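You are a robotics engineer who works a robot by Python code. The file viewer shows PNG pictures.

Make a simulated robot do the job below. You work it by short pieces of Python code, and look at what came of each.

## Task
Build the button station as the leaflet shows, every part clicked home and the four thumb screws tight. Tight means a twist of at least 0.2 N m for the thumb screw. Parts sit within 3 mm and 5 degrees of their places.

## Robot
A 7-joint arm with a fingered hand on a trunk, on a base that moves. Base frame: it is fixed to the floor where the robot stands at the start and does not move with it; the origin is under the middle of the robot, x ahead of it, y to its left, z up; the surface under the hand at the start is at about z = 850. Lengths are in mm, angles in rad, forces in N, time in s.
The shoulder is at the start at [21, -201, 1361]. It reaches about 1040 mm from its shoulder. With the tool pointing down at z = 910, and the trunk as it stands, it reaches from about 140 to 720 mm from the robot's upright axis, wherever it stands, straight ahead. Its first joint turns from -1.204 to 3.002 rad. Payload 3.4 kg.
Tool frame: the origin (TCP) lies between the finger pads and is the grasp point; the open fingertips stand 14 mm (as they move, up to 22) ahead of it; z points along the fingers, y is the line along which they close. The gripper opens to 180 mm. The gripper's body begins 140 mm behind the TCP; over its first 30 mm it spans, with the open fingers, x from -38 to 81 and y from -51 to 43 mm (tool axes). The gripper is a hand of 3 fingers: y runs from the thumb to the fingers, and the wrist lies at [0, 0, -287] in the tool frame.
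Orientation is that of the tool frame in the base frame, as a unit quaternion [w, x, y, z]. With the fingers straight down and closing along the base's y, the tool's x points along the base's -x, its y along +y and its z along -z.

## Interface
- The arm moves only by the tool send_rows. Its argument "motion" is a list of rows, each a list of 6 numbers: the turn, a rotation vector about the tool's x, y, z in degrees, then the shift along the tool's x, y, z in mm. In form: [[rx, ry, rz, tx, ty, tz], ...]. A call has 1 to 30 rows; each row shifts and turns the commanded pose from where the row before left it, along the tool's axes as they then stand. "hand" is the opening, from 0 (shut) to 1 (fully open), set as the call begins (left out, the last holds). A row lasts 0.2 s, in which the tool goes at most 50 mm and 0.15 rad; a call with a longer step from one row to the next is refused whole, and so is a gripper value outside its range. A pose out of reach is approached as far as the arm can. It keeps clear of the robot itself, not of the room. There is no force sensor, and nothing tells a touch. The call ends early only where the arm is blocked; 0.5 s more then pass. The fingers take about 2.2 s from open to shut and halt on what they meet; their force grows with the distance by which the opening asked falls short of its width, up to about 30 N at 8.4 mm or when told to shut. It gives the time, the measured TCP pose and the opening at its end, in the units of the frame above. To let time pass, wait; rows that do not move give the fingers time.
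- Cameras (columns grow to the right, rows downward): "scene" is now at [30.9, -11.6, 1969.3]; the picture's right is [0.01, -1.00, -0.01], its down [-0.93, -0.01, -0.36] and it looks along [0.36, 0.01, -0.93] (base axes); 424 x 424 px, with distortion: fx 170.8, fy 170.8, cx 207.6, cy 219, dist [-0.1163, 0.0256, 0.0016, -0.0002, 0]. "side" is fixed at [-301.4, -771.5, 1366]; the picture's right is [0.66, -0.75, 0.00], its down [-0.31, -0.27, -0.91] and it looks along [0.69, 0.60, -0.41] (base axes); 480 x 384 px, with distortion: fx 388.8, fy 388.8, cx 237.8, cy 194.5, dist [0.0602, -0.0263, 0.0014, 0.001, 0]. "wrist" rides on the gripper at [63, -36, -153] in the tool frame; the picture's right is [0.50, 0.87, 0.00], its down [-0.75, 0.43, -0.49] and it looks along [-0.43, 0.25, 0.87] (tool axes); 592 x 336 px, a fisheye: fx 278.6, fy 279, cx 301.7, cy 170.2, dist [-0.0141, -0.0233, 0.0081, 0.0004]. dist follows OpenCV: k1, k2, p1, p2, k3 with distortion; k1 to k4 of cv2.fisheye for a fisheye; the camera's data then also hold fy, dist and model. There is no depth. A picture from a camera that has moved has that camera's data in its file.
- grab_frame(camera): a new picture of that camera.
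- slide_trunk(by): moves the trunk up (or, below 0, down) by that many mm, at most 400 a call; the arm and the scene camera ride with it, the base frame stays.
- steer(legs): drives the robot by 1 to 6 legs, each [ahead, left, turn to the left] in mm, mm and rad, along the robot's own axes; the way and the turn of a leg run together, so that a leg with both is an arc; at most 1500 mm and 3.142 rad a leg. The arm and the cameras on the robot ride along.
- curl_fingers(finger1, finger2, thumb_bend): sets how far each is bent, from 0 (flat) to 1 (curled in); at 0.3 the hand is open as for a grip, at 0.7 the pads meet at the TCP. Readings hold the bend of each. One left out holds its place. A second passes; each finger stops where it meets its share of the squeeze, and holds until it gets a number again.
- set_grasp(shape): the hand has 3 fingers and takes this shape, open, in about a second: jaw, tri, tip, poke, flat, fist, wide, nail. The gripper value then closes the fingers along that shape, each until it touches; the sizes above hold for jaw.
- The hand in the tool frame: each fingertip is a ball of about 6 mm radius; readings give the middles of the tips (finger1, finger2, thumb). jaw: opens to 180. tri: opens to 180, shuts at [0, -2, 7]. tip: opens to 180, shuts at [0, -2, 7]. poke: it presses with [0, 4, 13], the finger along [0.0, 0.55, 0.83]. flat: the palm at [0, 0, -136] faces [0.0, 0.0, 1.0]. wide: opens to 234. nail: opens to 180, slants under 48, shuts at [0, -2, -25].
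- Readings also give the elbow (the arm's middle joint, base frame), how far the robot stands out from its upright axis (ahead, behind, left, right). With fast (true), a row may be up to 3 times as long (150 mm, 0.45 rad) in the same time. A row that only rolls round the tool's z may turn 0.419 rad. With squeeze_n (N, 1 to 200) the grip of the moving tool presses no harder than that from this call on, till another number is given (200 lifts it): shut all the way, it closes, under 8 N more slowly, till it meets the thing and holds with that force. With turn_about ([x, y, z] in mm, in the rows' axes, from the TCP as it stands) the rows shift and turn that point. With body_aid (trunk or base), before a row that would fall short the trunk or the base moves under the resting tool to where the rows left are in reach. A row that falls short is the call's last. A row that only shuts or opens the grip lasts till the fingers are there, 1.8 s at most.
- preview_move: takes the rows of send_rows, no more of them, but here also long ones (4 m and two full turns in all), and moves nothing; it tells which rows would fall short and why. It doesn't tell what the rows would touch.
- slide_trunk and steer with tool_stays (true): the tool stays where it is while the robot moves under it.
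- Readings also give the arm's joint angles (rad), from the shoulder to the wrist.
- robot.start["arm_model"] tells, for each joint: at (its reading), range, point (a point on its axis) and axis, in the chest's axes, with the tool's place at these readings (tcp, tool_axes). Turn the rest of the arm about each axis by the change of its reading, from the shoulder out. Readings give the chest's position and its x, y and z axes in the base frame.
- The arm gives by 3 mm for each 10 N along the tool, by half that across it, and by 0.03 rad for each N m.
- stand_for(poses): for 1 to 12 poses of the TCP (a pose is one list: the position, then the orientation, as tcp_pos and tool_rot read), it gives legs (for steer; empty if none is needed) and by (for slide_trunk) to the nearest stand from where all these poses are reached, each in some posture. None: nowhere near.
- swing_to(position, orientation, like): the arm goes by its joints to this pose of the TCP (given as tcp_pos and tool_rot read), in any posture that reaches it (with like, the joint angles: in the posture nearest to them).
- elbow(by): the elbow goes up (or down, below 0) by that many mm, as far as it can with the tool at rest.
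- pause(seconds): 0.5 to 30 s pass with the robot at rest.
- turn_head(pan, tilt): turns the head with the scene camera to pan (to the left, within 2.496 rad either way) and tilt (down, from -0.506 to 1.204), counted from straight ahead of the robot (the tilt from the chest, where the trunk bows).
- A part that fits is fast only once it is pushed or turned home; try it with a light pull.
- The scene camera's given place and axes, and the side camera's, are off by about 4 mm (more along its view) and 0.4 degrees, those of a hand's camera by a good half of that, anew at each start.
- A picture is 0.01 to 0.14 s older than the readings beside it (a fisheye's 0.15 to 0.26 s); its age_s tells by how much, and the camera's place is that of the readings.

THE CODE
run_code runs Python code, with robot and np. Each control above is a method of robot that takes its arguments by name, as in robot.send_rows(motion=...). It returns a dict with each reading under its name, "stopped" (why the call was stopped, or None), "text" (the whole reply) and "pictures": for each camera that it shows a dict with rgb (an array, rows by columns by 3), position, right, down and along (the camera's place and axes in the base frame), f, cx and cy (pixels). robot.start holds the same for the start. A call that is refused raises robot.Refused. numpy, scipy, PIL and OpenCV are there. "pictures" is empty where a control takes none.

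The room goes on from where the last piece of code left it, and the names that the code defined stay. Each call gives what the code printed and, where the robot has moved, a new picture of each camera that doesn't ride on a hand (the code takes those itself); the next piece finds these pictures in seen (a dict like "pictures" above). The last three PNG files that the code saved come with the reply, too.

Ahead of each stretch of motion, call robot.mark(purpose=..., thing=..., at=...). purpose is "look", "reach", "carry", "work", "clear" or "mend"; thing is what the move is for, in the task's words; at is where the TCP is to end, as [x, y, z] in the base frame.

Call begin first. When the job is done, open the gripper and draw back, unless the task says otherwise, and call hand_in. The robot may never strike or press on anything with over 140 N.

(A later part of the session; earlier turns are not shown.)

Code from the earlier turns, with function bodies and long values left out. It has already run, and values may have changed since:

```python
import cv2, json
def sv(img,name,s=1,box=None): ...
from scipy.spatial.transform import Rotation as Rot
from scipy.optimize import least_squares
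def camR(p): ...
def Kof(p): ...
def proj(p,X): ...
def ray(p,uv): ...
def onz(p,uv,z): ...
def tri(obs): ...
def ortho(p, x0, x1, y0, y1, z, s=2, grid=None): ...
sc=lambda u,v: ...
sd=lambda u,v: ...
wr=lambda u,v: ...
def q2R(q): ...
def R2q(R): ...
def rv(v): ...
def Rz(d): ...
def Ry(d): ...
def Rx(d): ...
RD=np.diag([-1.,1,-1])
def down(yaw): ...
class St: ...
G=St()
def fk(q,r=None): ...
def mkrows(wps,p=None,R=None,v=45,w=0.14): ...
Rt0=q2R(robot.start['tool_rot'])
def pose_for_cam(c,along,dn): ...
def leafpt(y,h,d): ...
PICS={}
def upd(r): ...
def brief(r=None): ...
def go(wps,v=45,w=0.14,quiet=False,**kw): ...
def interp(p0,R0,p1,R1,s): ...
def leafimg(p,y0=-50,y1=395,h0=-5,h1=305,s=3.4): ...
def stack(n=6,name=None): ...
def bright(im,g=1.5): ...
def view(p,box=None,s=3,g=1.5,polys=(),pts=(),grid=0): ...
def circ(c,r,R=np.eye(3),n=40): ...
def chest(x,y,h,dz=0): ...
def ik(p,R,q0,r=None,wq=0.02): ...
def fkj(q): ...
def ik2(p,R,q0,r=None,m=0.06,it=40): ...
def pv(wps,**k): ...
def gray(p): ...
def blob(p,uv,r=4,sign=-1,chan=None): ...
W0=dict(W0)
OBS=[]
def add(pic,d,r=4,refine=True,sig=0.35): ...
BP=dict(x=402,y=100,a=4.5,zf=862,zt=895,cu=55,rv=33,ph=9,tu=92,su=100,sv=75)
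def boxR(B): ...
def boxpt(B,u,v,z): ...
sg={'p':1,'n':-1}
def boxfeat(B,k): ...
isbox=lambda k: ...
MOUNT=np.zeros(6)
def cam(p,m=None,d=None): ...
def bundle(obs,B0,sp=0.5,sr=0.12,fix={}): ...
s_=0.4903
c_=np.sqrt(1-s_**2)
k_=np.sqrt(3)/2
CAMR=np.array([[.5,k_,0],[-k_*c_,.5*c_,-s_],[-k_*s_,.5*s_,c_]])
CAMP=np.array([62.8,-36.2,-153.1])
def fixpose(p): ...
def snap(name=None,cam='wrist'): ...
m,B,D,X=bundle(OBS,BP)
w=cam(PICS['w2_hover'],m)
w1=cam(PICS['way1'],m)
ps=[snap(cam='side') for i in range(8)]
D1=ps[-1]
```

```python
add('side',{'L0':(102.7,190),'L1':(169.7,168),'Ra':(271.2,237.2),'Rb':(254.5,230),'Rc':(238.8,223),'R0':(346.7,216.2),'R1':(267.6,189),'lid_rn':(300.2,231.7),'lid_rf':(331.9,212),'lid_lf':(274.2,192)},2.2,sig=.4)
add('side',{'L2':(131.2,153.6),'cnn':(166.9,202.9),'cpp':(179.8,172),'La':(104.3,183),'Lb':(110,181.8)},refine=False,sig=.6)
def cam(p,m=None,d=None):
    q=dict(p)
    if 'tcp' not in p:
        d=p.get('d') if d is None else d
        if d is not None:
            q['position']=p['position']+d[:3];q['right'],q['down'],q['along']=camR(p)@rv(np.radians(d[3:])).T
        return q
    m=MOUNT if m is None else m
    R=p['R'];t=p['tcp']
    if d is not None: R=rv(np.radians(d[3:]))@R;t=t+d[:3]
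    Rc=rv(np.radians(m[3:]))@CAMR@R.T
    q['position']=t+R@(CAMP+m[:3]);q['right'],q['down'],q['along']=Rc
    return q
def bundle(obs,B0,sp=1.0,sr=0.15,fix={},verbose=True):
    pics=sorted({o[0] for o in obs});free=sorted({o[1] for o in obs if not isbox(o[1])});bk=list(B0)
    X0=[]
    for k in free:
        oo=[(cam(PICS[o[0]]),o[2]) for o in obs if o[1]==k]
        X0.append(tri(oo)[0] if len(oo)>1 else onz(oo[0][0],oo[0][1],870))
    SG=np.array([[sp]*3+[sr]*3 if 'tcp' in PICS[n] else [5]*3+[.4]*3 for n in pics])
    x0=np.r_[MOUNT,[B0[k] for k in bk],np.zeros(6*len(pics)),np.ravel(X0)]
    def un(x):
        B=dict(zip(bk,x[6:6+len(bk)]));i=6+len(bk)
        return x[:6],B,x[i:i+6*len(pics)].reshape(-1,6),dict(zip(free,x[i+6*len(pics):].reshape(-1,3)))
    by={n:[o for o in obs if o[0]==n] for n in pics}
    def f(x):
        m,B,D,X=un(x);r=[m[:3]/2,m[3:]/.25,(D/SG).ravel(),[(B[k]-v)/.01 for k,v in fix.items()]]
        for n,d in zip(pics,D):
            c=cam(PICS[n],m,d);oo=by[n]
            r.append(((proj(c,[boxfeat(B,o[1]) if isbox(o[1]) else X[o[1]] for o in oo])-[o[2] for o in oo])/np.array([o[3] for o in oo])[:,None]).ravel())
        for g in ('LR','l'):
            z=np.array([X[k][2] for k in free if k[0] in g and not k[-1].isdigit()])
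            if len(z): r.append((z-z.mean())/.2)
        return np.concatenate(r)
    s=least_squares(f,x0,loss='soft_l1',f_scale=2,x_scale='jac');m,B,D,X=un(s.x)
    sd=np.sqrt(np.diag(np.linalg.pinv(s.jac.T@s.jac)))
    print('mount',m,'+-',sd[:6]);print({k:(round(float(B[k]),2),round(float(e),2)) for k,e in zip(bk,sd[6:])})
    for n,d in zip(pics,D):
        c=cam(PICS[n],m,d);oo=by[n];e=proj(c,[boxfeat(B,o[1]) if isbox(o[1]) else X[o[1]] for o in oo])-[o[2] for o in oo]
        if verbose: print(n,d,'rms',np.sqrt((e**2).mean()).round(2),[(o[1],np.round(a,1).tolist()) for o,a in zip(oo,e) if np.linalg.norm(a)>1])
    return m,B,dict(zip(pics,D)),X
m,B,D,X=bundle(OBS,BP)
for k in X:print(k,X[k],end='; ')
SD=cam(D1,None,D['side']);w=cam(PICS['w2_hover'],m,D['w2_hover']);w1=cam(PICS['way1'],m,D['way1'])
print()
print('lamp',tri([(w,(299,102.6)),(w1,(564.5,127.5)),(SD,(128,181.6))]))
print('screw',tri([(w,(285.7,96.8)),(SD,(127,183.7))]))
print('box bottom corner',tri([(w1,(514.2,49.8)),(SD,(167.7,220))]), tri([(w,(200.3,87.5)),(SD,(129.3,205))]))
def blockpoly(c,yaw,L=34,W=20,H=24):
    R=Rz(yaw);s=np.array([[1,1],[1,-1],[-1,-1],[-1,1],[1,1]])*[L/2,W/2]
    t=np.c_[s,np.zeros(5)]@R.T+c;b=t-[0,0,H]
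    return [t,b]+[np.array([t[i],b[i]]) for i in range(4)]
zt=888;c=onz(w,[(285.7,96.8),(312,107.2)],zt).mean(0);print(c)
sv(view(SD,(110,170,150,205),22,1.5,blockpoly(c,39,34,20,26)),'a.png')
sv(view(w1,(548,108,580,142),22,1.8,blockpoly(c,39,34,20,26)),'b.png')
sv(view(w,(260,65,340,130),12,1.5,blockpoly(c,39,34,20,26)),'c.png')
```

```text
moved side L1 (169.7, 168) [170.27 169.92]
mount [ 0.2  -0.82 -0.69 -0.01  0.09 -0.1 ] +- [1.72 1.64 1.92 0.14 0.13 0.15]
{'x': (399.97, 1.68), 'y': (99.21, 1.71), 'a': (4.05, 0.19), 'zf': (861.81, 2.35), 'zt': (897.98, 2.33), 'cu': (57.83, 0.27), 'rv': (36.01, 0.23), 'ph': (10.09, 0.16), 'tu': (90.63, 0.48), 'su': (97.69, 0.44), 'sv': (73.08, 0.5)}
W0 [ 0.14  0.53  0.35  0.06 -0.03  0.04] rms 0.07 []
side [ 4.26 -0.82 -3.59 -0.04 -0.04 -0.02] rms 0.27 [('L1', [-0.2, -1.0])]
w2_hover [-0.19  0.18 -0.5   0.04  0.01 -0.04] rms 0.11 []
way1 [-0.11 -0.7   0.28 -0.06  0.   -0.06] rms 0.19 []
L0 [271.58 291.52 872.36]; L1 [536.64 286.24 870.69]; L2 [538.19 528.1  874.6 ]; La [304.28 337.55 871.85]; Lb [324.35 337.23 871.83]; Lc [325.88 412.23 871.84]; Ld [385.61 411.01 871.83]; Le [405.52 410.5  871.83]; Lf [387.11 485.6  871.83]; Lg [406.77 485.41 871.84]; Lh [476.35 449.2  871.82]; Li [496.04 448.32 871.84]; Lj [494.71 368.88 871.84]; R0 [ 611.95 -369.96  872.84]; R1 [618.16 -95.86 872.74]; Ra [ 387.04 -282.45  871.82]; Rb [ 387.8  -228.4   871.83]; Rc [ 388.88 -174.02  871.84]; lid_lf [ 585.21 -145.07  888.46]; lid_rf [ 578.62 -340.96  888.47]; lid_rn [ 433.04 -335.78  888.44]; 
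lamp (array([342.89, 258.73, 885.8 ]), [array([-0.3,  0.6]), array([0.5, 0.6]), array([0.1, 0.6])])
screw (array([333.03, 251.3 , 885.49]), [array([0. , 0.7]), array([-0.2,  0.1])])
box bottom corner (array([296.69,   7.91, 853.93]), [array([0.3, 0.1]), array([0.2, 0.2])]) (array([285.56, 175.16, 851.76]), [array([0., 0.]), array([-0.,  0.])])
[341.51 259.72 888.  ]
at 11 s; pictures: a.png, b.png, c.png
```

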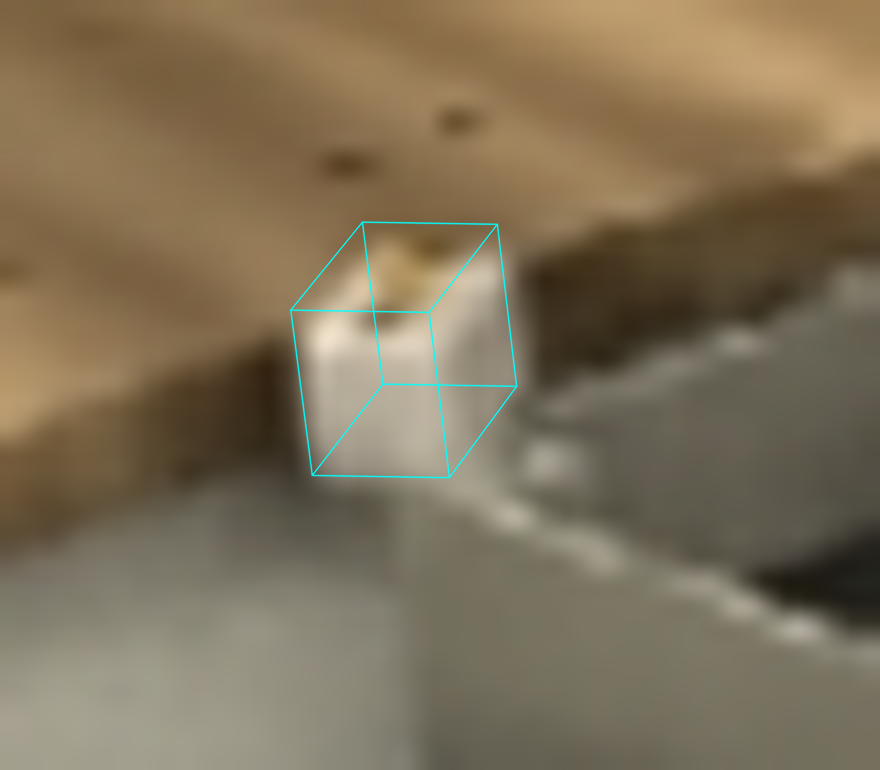

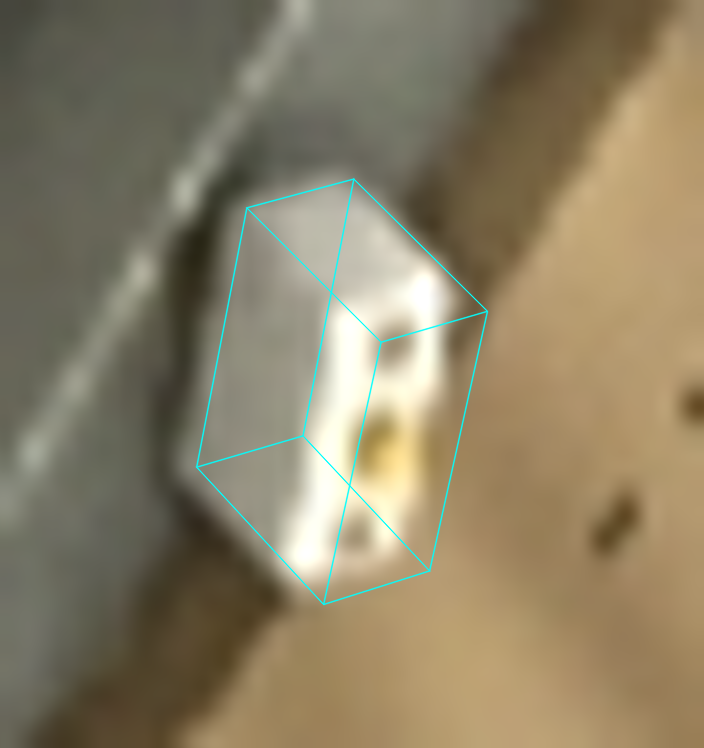

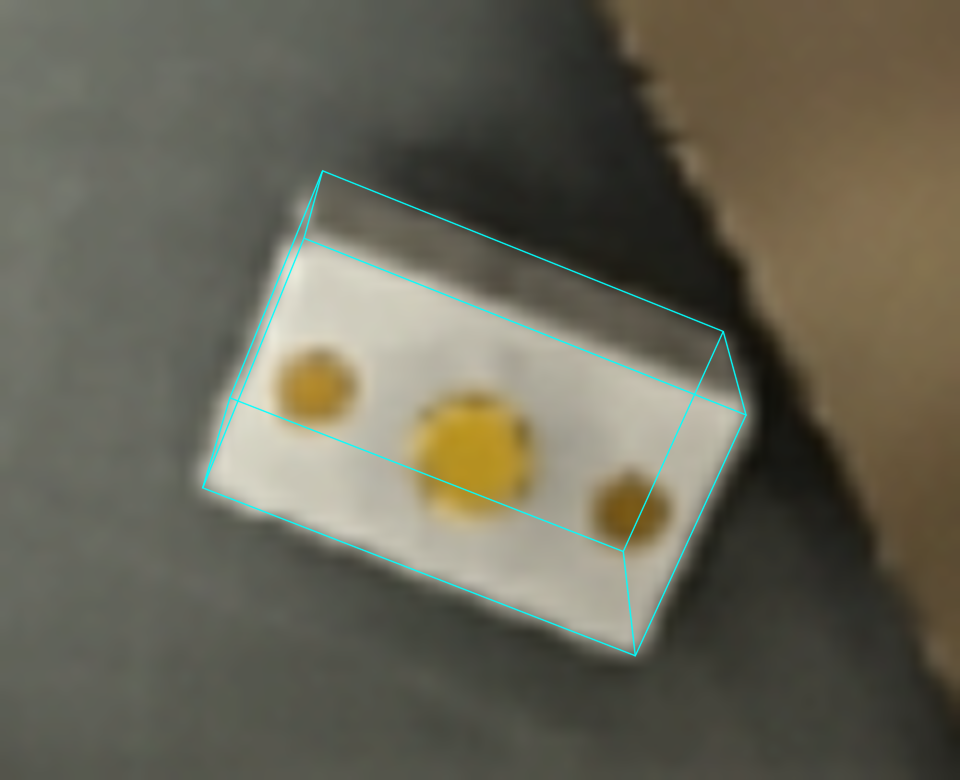

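```python
def toolcam(p,m=None):
    q=dict(p);q['tcp']=np.zeros(3);q['R']=np.eye(3);return cam(q,m)
def sph(c,r,p):
    d=np.array(c)-p['position'];d/=np.linalg.norm(d);a=np.cross(d,[0.3,1,0.1]);a/=np.linalg.norm(a)
    return circ(c,r,np.array([a,np.cross(d,a),d]).T)
tc=toolcam(PICS['w2_hover'],np.zeros(6))
for uv in [(130,146),(212,127),(203,115),(252,115)]:
    d=ray(tc,uv)[0];t=-tc['position'][0]/d[0];print(uv,tc['position']+t*d)
sv(view(tc,(190,80,420,270),6.5,1.9,[sph(t,6,tc) for t in PICS['w2_hover']['tips']],[[0,0,0],[0,0,8]],grid=10),'a.png')
tcp=PICS['w2_hover']['tcp'];Rr=PICS['w2_hover']['R']
sv(view(SD,(95,95,165,175),12,1.5,[sph(tcp+Rr@t,6,SD) for t in PICS['w2_hover']['tips']]),'b.png')
```

```text
(130, 146) [  0.   -73.59 -71.35]
(212, 127) [  0.   -51.88 -26.24]
(203, 115) [  0.   -60.03 -18.33]
(252, 115) [  0.   -36.5   14.92]
at 11 s; pictures: a.png, b.png
```

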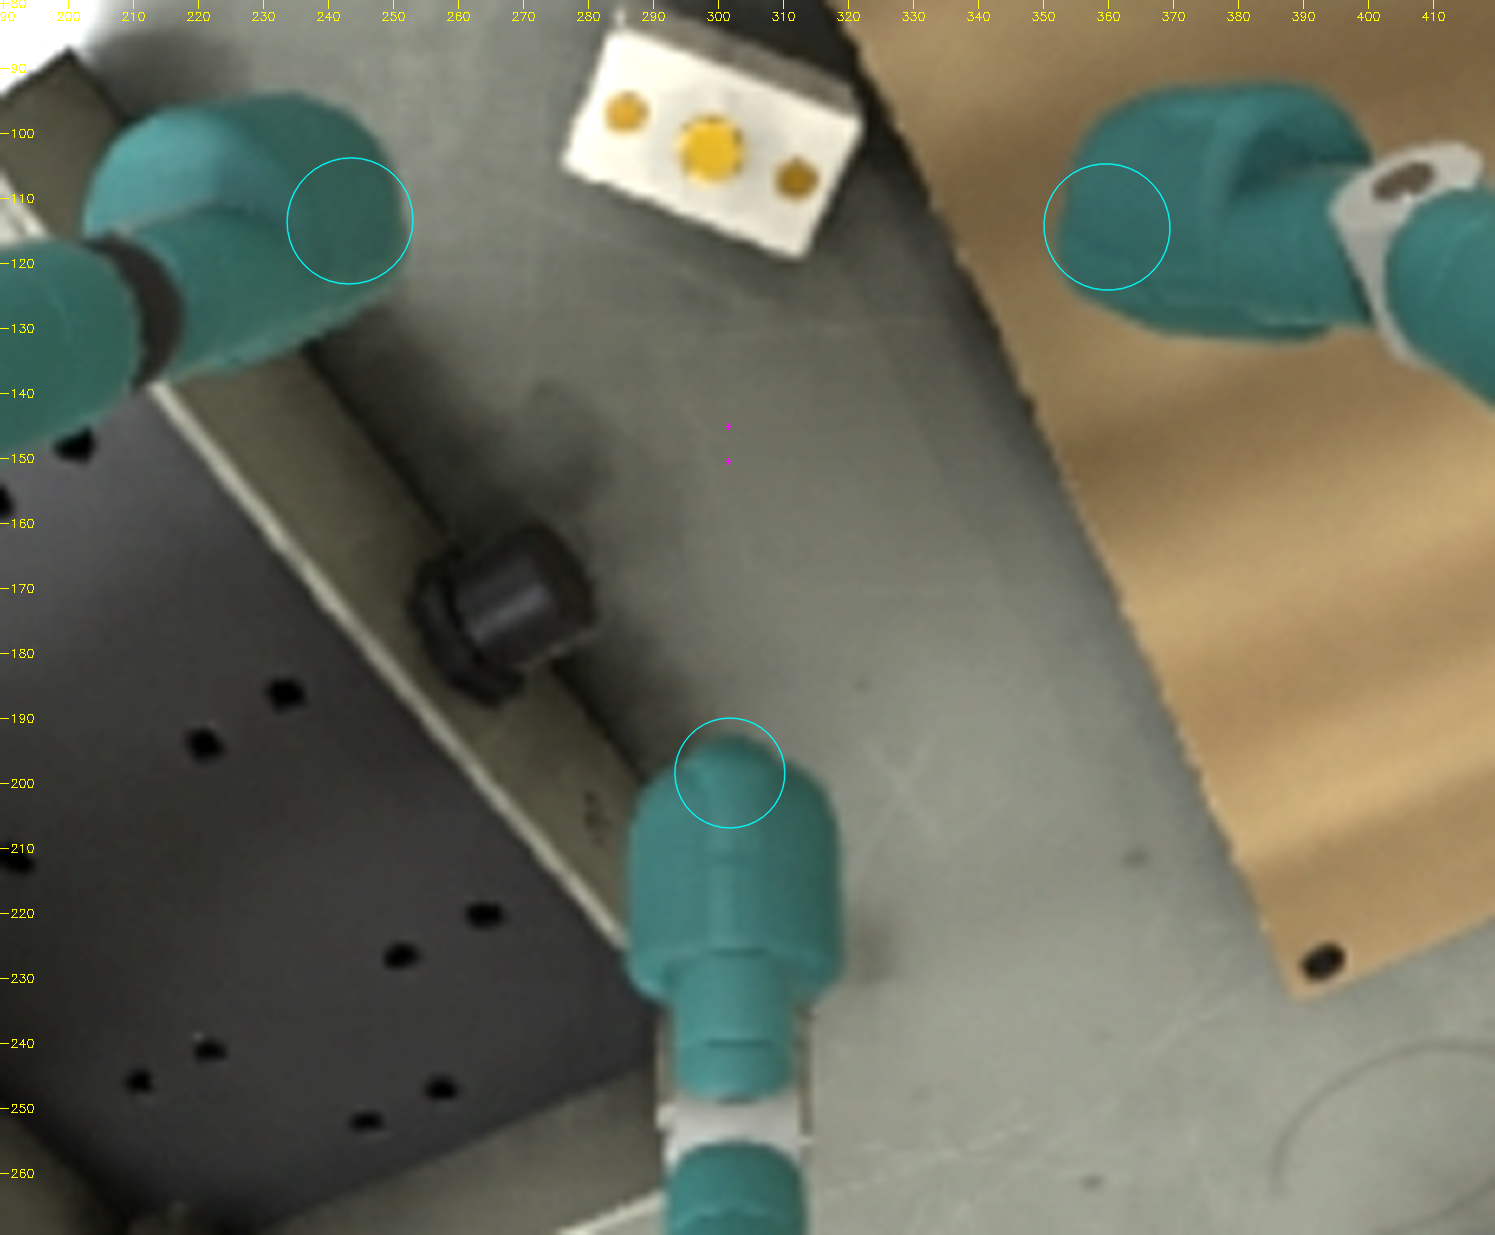

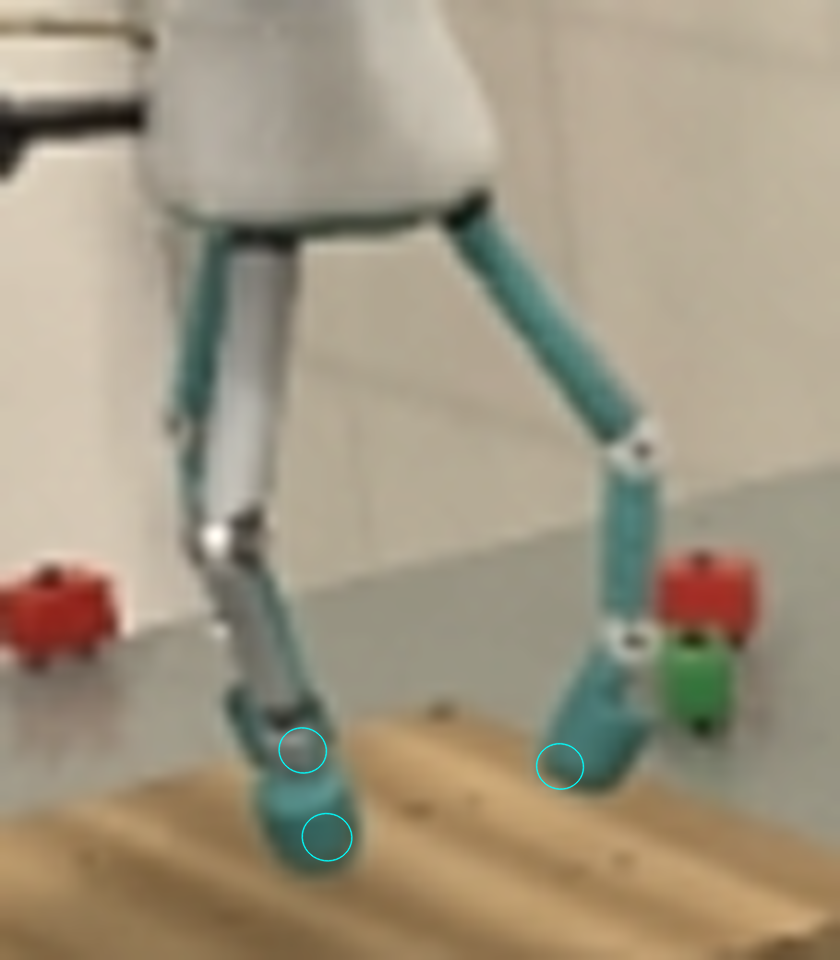

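```python
MOUNT=np.array([-0.15,-0.3,0,0,0,0.])
BOX=dict(B)
yaw=39.0;ydir=np.array([np.cos(np.radians(yaw)),np.sin(np.radians(yaw)),0])
pG=np.array([342.7,259.0,0])-5.5*ydir;RG=down(yaw-90)
go([(pG+[0,0,920],RG,25),(pG+[0,0,902],RG,18)],hand=41/180)
w=stack(4,'w2_pre');print(G.r['fingertips'],w['tcp'])
tc=toolcam(w)
sv(view(tc,(220,70,390,230),7,1.6,[sph(t,6,tc) for t in w['tips']],[[0,0,0],[0,0,8]],grid=10),'a.png')
sv(view(w,None,2.5,1.9,grid=20),'b.png')
```

```text
t 12.0 stop None tcp [338.3 257.  902.8] err [-0.13  1.46  0.8 ] rot err deg [-0.21  0.1  -0.08] w 39.5 q [ 1.1  -0.16 -1.67  1.71  1.11 -1.62  1.2 ]
[[22.9, 13.5, 6.9], [-22.1, 13.4, 8.4], [-0.3, -27.3, 6.9]] [337.98 257.31 903.8 ]
at 12 s; pictures: scene, side, a.png, b.png
```

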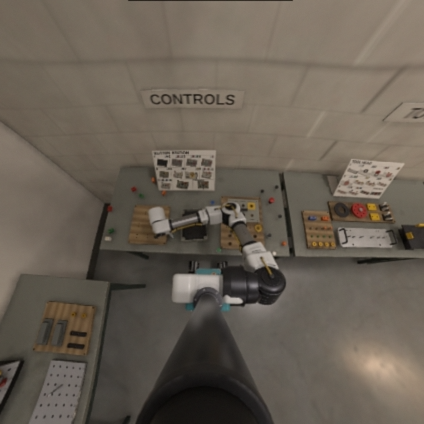

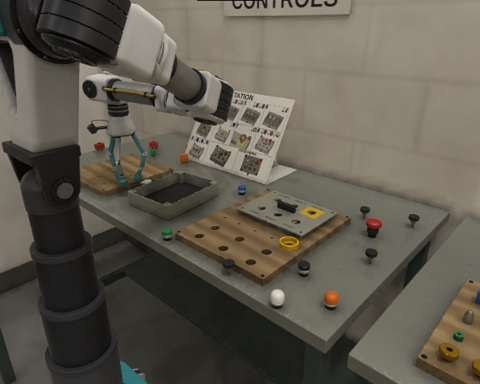

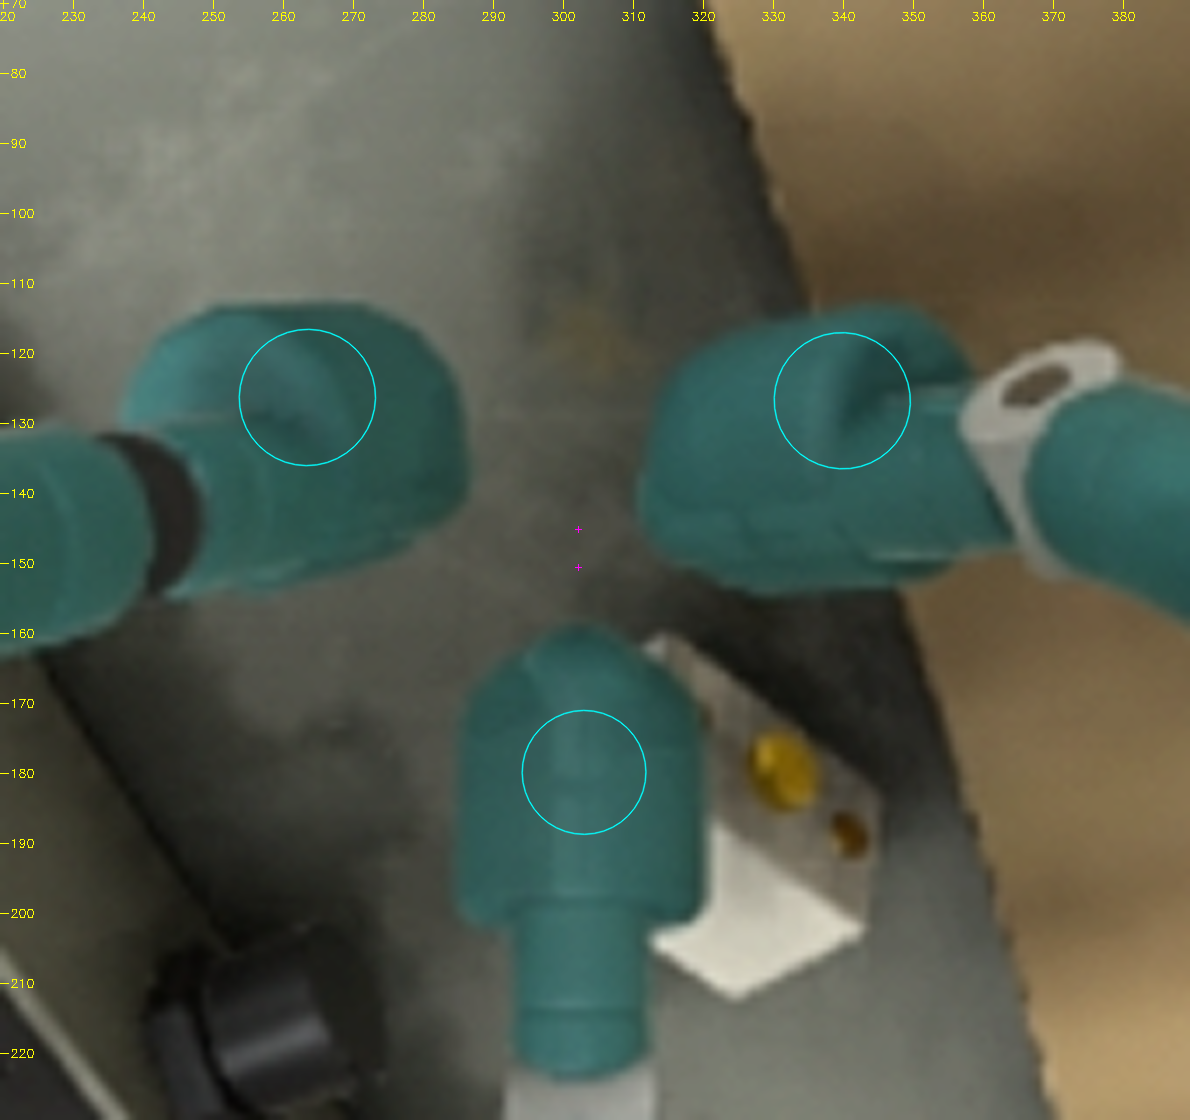

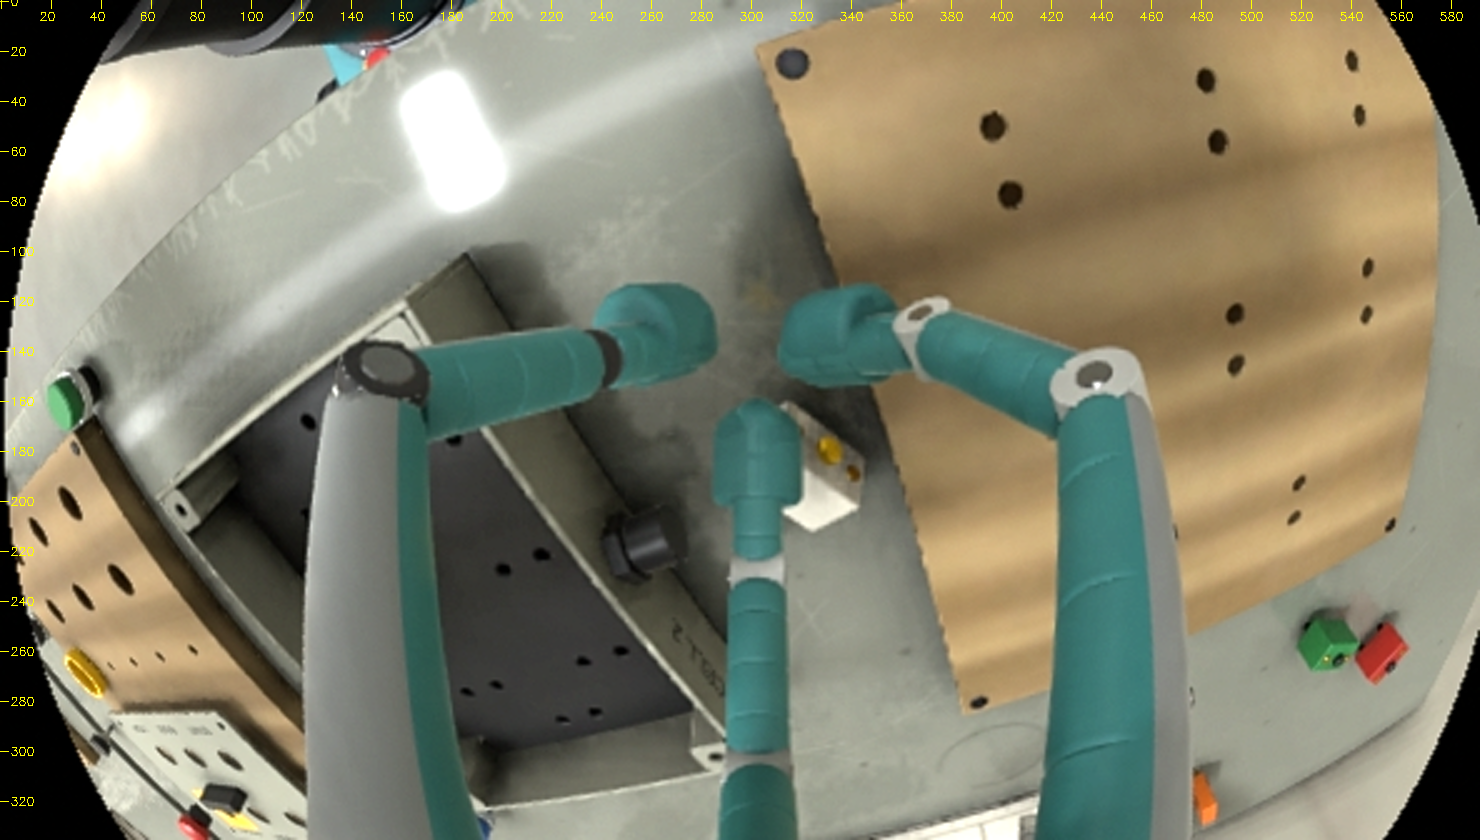

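```python
print(G.r['text']);print(G.r.get('pictures',{}).keys())
r=robot.grab_frame(camera='wrist');print({k:v for k,v in r.items() if k!='pictures'})
w=stack(4,'w2_pre2');tc=toolcam(w)
sv(view(tc,(220,70,390,230),6,1.6,[sph(t,6,tc) for t in w['tips']],[[0,0,0],[0,0,8]],grid=10),'a.png')
def sidecam(n=6):
    ps=[snap(cam='side') for i in range(n)];q=ps[-1];q['rgb']=np.mean([a['rgb'].astype(float) for a in ps],0).round().astype(np.uint8);q['d']=DS;return cam(q)
DS=D['side'];s=sidecam()
sv(view(s,(90,125,175,205),12,1.5,[sph(G.mp+G.mR@t,6,s) for t in w['tips']]),'b.png')
sv(view(seen['scene'],(130,190,215,255),12,1.5),'c.png')
```

```text
time_s: 12.0
tcp_pos: [338.3, 257.0, 902.8]
tool_rot: [0.0, 0.431, 0.902, -0.002]
gripper_width: 39.5
shape: jaw
bend: [0.61, 0.61, 0.61]
fingertips: [[22.9, 13.5, 6.9], [-22.1, 13.4, 8.4], [-0.3, -27.3, 6.9]]
joint angles: [1.101, -0.159, -1.667, 1.709, 1.108, -1.623, 1.199]
elbow: [353.7, -110.8, 1189.0]
joints allow a turn about the tool's z of: [2.094, -4.189]
trunk travel left (down, up): [-466.0, 76.0]
robot x, y, heading: [2.9, -0.3, 0.002]
stands out: [437.0, 256.0, 331.0, 269.0]
chest position: [5.5, -1.8, 1361.0]
chest axes: [[1.0, 0.0, -0.0055], [0.0, 1.0, 0.0006], [0.0055, -0.0006, 1.0]]
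head pan, tilt: [0.014, 1.201]
dict_keys([])
{'stopped': None, 'text': 'taken', 'taken': ''}
at 12 s; pictures: a.png, b.png, c.png
```

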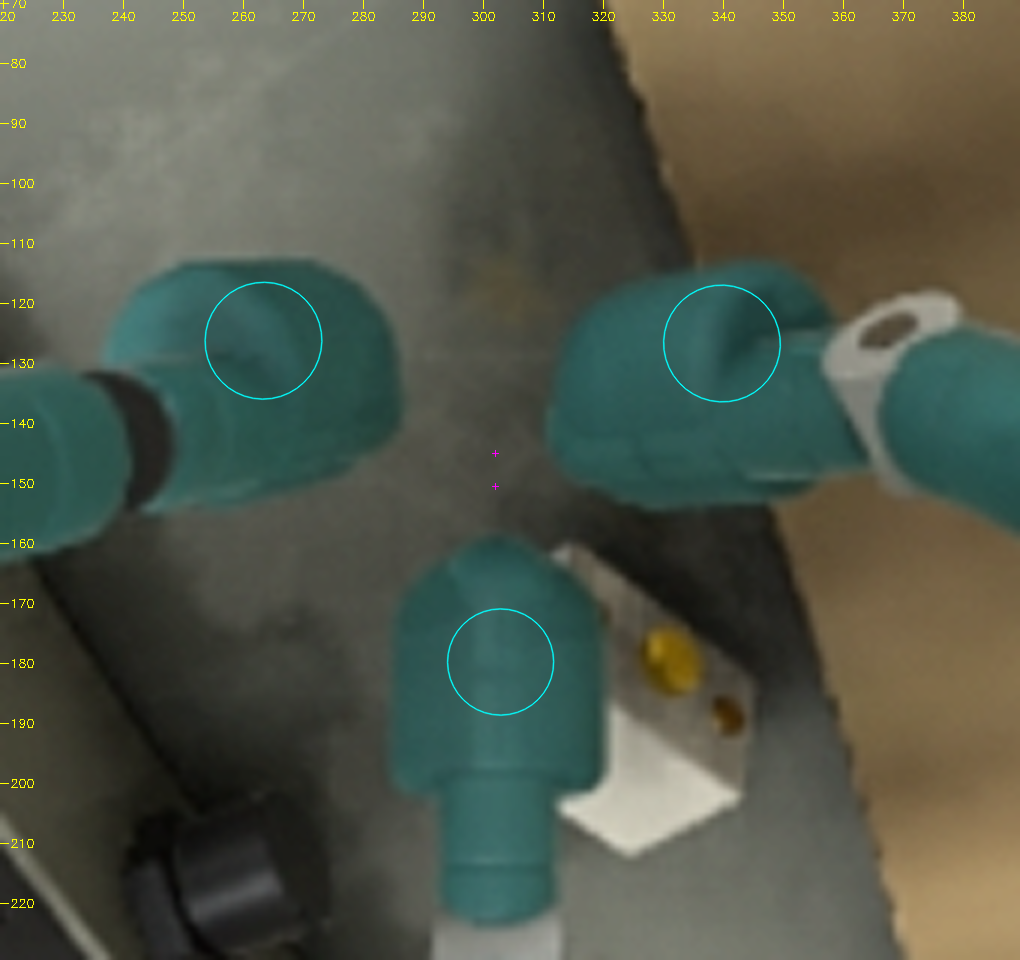

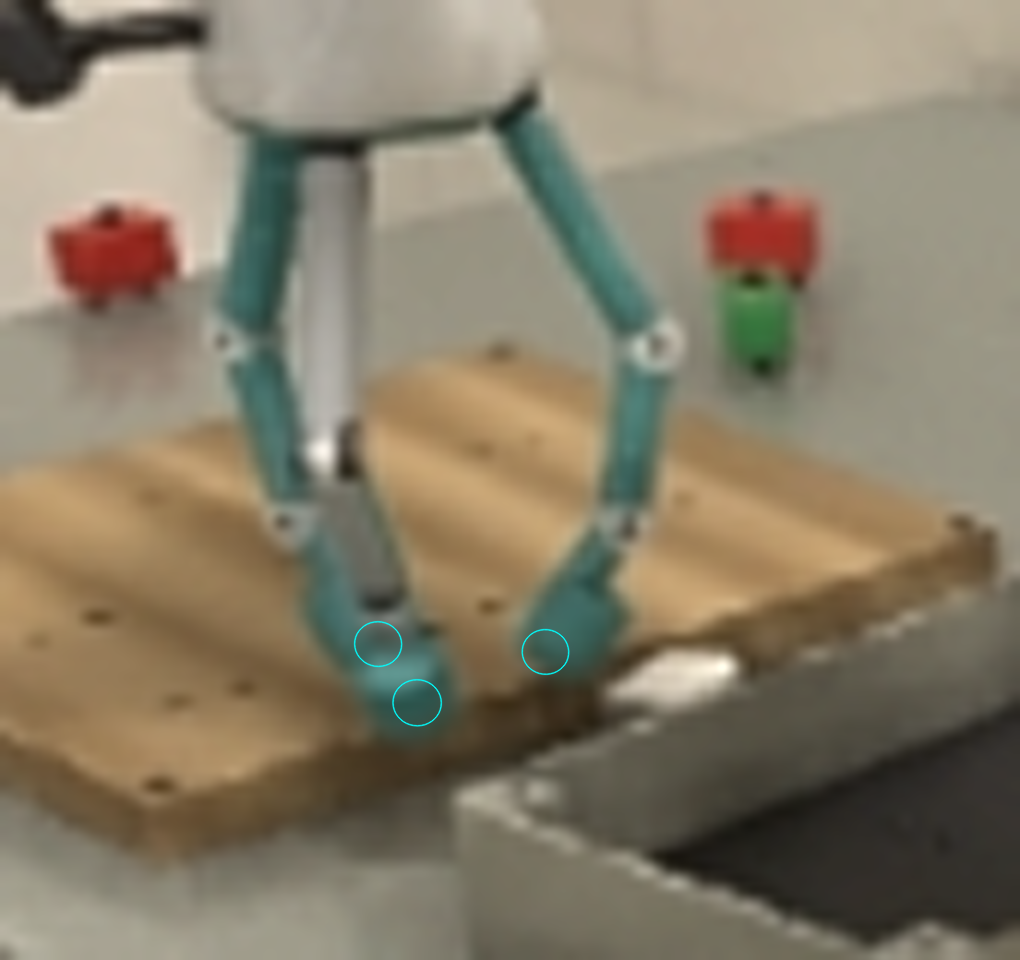

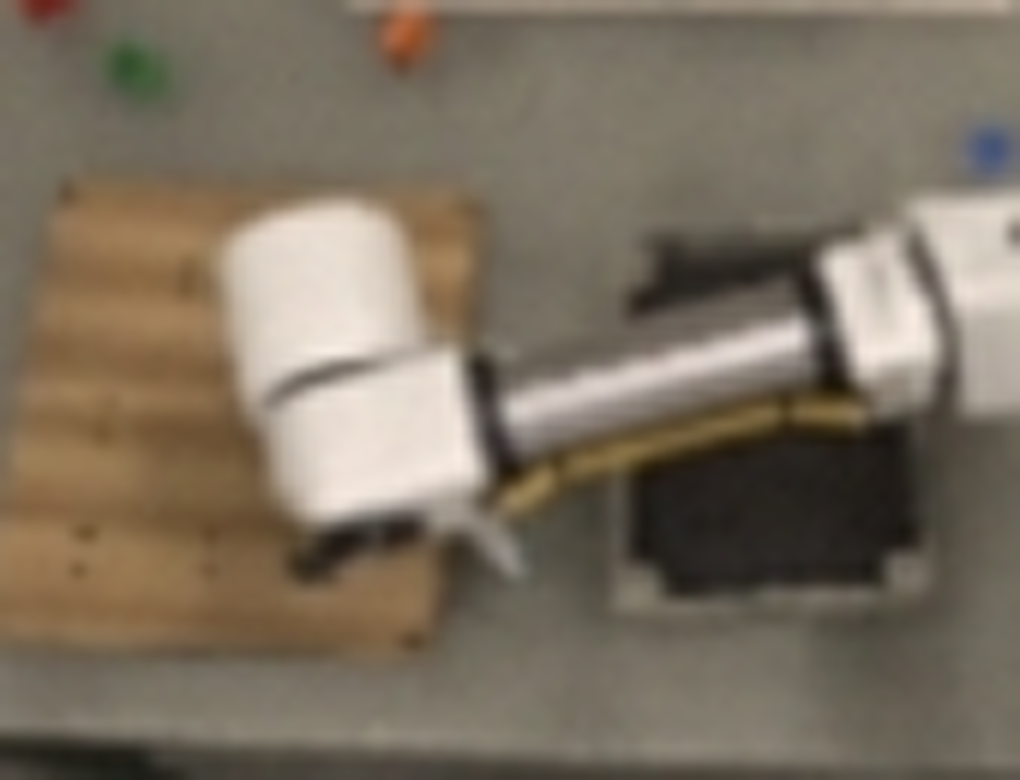

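```python
XW=dict(X)
def feat(k): return boxfeat(BOX,k) if isbox(k) else XW[k]
BOXK=['h%d%s%s'%(c,r,o) for c in range(3) for r in 'pn' for o in 'io']+['tpp','tpn','tnp','tnn','cpp','cpn','cnp','cnn']
def teal(p):
    a=p['rgb'].astype(float); return (a[...,1]-a[...,0]>0.25*a[...,1]+2)&(a[...,2]-a[...,0]>0.2*a[...,1])
def find(p,keys,d=None,rad=3.0,tol=5,minc=0.3):
    c=cam(p,None,d);out={};tm=cv2.dilate(teal(p).astype(np.uint8),np.ones((3,3)))
    for k in keys:
        Xk=feat(k);uv=proj(c,Xk)[0];dist=np.linalg.norm(Xk-c['position']);r=rad*c['f']/dist+1.2
        if not(r+4<uv[0]<p['rgb'].shape[1]-r-4 and r+4<uv[1]<p['rgb'].shape[0]-r-4):continue
        if np.hypot(uv[0]-c['cx'],uv[1]-c['cy'])>285: continue
        u,ct=blob(p,uv,r)
        if ct<minc or np.linalg.norm(u-uv)>tol: continue
        x,y=int(round(u[0])),int(round(u[1]));R=int(r+1)
        if tm[max(0,y-R):y+R+1,max(0,x-R):x+R+1].any(): continue
        out[k]=u
    return out
def pnp(p,ob,sp=3,sr=.4,verbose=True):
    ks=list(ob);Xs=np.array([feat(k) for k in ks]);U=np.array([ob[k] for k in ks])
    f=lambda d:np.r_[((proj(cam(p,None,d),Xs)-U)/.25).ravel(),d[:3]/sp,d[3:]/sr]
    s=least_squares(f,np.zeros(6),loss='cauchy',f_scale=2);e=proj(cam(p,None,s.x),Xs)-U
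    if verbose:print('pnp d',s.x,'sd',np.sqrt(np.diag(np.linalg.inv(s.jac.T@s.jac))),'n',len(ks),'med',np.median(np.linalg.norm(e,axis=1)).round(2),[(k,a.round(1).tolist()) for k,a in zip(ks,e) if np.linalg.norm(a)>.8])
    return s.x
LK=[k for k in XW if k[0]=='L' and not k[-1].isdigit()]
w=PICS['w2_pre2'];ob=find(w,BOXK+LK,tol=8);print(list(ob));d=pnp(w,ob)
print('true tcp',w['tcp']+d[:3],'cmd',G.p)
c=cam(w,None,d)
print(onz(c,[(343,202.3),(324.7,211.7),(312.5,204),(321,187.5)],872))
print(onz(c,[(346,184),(315,160)],852))
print(onz(s,[(141,182.5),(151,180)],872))
sv(view(c,(295,150,360,220),14,1.8,grid=10),'a.png')
```

```text
['h0no', 'h1pi', 'h1po', 'h2pi', 'h2po', 'h2ni', 'h2no', 'tpp', 'tpn', 'tnn', 'cnp', 'cnn', 'La', 'Lb', 'Lc', 'Ld', 'Le', 'Lf', 'Lg', 'Lh', 'Li']
pnp d [ 0.03 -1.23  1.76 -0.13  0.09 -0.14] sd [0.09 0.15 0.15 0.05 0.08 0.03] n 21 med 0.22 [('h0no', [1.3, 0.2]), ('cnp', [0.9, 2.3])]
true tcp [338.01 256.08 905.55] cmd [338.43 255.54 902.  ]
[[409.   264.84 872.  ]
 [412.74 247.45 872.  ]
 [401.34 240.56 872.  ]
 [388.44 252.49 872.  ]]
[[405.65 271.1  852.  ]
 [373.49 253.51 852.  ]]
[[387.96 254.75 872.  ]
 [423.33 248.06 872.  ]]
at 12 s; pictures: a.png
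```

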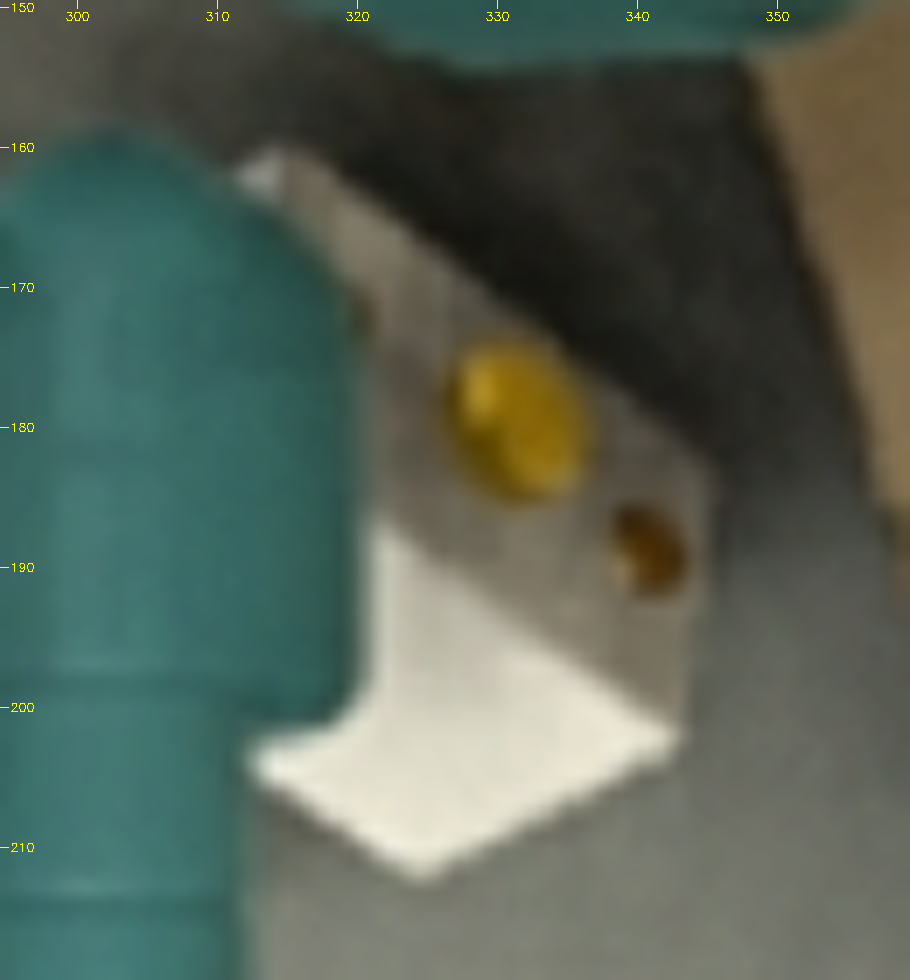

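```python
r=robot.pause(seconds=0.5);upd(r);print(r['text'])
w=stack(4,'w2_pre3');tc=toolcam(w);print(w['tcp'],w['age_s'])
sv(view(tc,(220,70,390,250),6,1.6,[sph(t,6,tc) for t in w['tips']],[[0,0,0],[0,0,8]],grid=10),'a.png')
s=sidecam()
sv(view(s,(90,125,175,205),12,1.5,[sph(G.mp+G.mR@t,6,s) for t in w['tips']]),'b.png')
ob=find(w,BOXK+LK,tol=8);d=pnp(w,ob);print('true tcp',w['tcp']+d[:3],'cmd',G.p)
```

```text
time_s: 12.5
tcp_pos: [338.1, 256.9, 902.8]
tool_rot: [0.0, 0.431, 0.902, -0.003]
gripper_width: 39.9
shape: jaw
bend: [0.61, 0.61, 0.61]
fingertips: [[22.9, 13.5, 6.9], [-22.1, 12.9, 7.4], [-0.3, -27.3, 6.9]]
joint angles: [1.101, -0.157, -1.667, 1.709, 1.108, -1.623, 1.199]
elbow: [355.3, -109.7, 1188.9]
trunk travel left (down, up): [-466.0, 76.0]
robot x, y, heading: [2.9, -0.3, 0.002]
stands out: [437.0, 256.0, 331.0, 269.0]
chest position: [5.5, -1.8, 1361.0]
chest axes: [[1.0, 0.0, -0.0055], [0.0, 1.0, 0.0006], [0.0055, -0.0006, 1.0]]
head pan, tilt: [0.014, 1.201]
[337.76 257.14 903.78] 0.245
pnp d [ 0.07 -1.24  0.8  -0.04  0.09 -0.07] sd [0.1  0.15 0.19 0.05 0.1  0.03] n 19 med 0.2 [('tnn', [1.3, 0.4])]
true tcp [337.83 255.9  904.59] cmd [338.43 255.54 902.  ]
at 13 s; pictures: scene, side, a.png, b.png
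```

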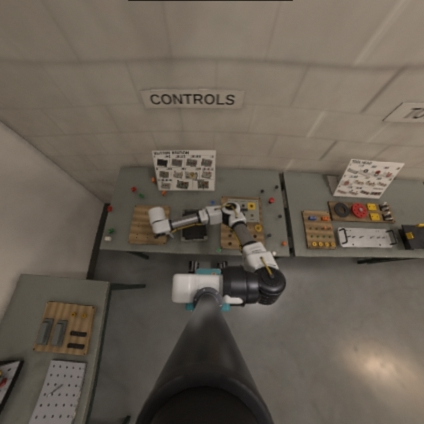

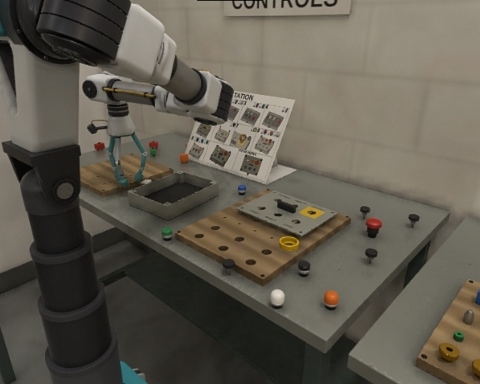

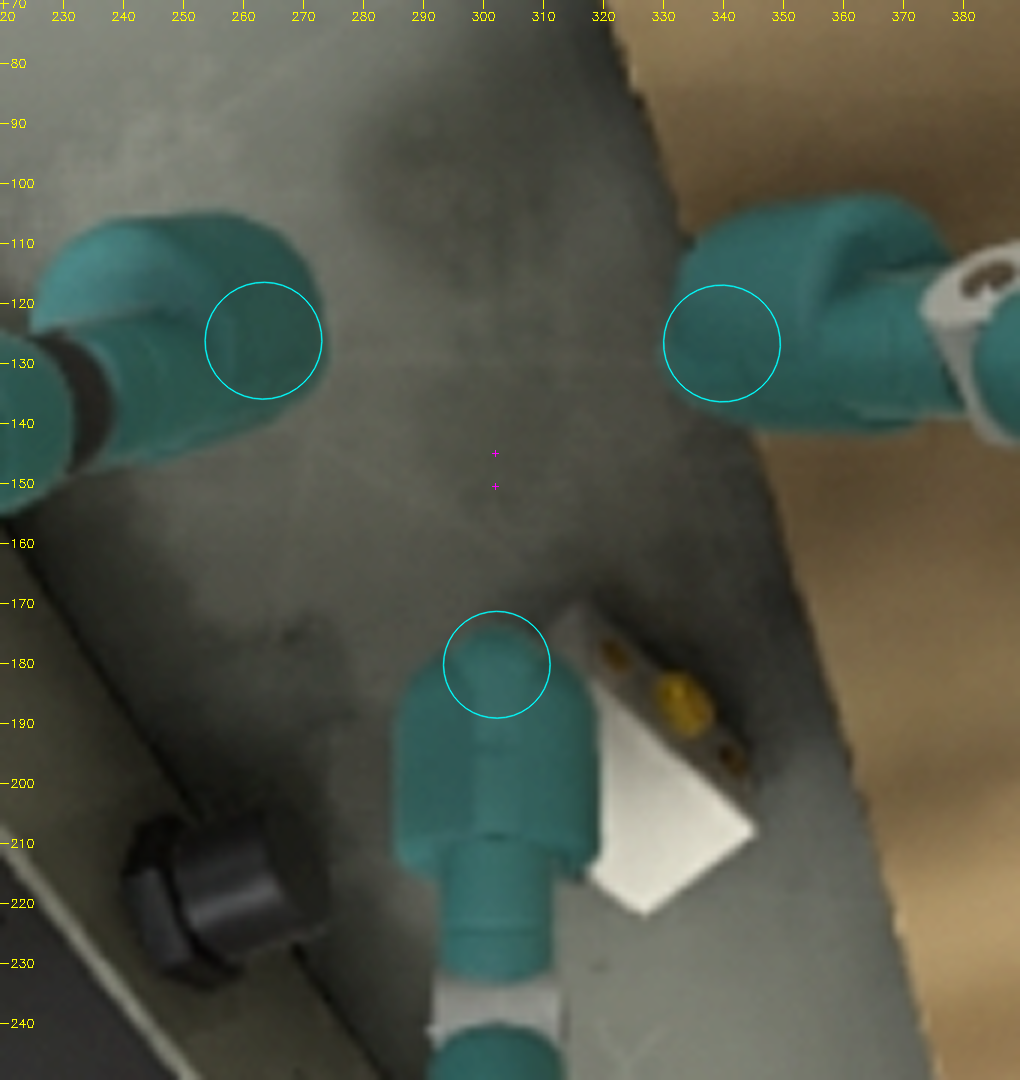

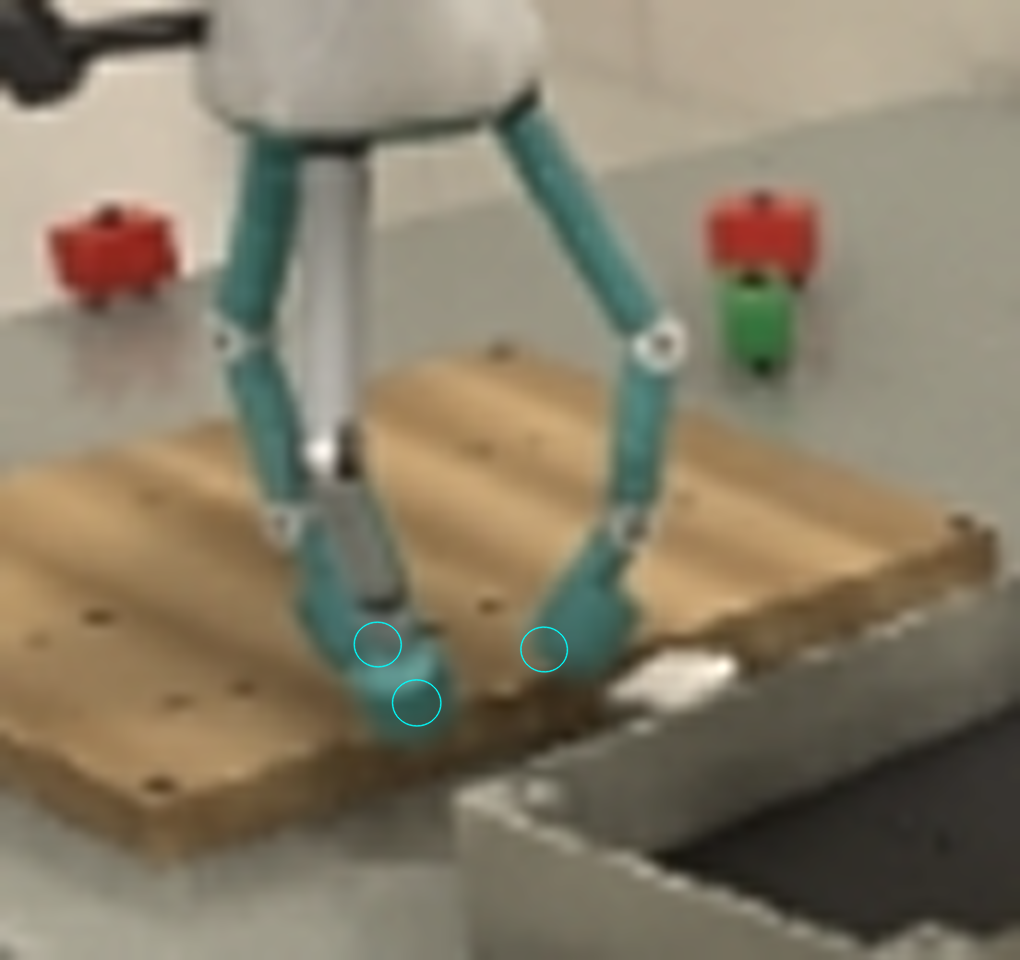

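```python
def ease(p0,R0,p1,R1,n):
    s=np.linspace(0,1,n+1)[1:]; s=s*s*(3-2*s)
    return [interp(np.array(p0,float),R0,np.array(p1,float),R1,a)+(50,0.15) for a in s]
c=cam(w,None,d)
print(onz(c,[(345.5,207.7),(327,221.7),(318,183.5)],872))
robot.mark(purpose='mend',thing='white lamp block',at=[385,245,945])
go([(G.p+[8,-2,22],G.R),(np.array([368,248,940.]),G.R),(np.array([385,245,945.]),G.R)],hand=70/180)
print(G.r['fingertips'],G.r['bend'])
w=stack(4,'w2_m1');tc=toolcam(w)
sv(view(tc,(190,60,420,240),6,1.6,[sph(t,6,tc) for t in w['tips']],[[0,0,0],[0,0,8]],grid=10),'a.png')
ob=find(w,BOXK+LK,tol=8);d=pnp(w,ob);print('true tcp',w['tcp']+d[:3],'cmd',G.p)
```

```text
[[414.29 265.29 872.  ]
 [423.03 245.98 872.  ]
 [383.24 251.6  872.  ]]
t 13.7 stop None tcp [386.  246.4 945.5] err [1.  1.4 0.5] rot err deg [-0.21  0.1   0.07] w 68.8 q [ 1.19 -0.13 -1.58  1.68  1.19 -1.66  1.12]
[[36.5, 20.9, 6.6], [-35.8, 20.5, 8.3], [0.0, -40.9, 7.3]] [0.54, 0.54, 0.55]
pnp d [-1.95 -0.78 -0.25  0.03  0.17 -0.08] sd [0.15 0.18 0.13 0.05 0.09 0.03] n 24 med 0.2 [('h0no', [2.1, 1.1])]
true tcp [383.6  244.87 946.43] cmd [385. 245. 945.]
at 14 s; pictures: scene, side, a.png
```

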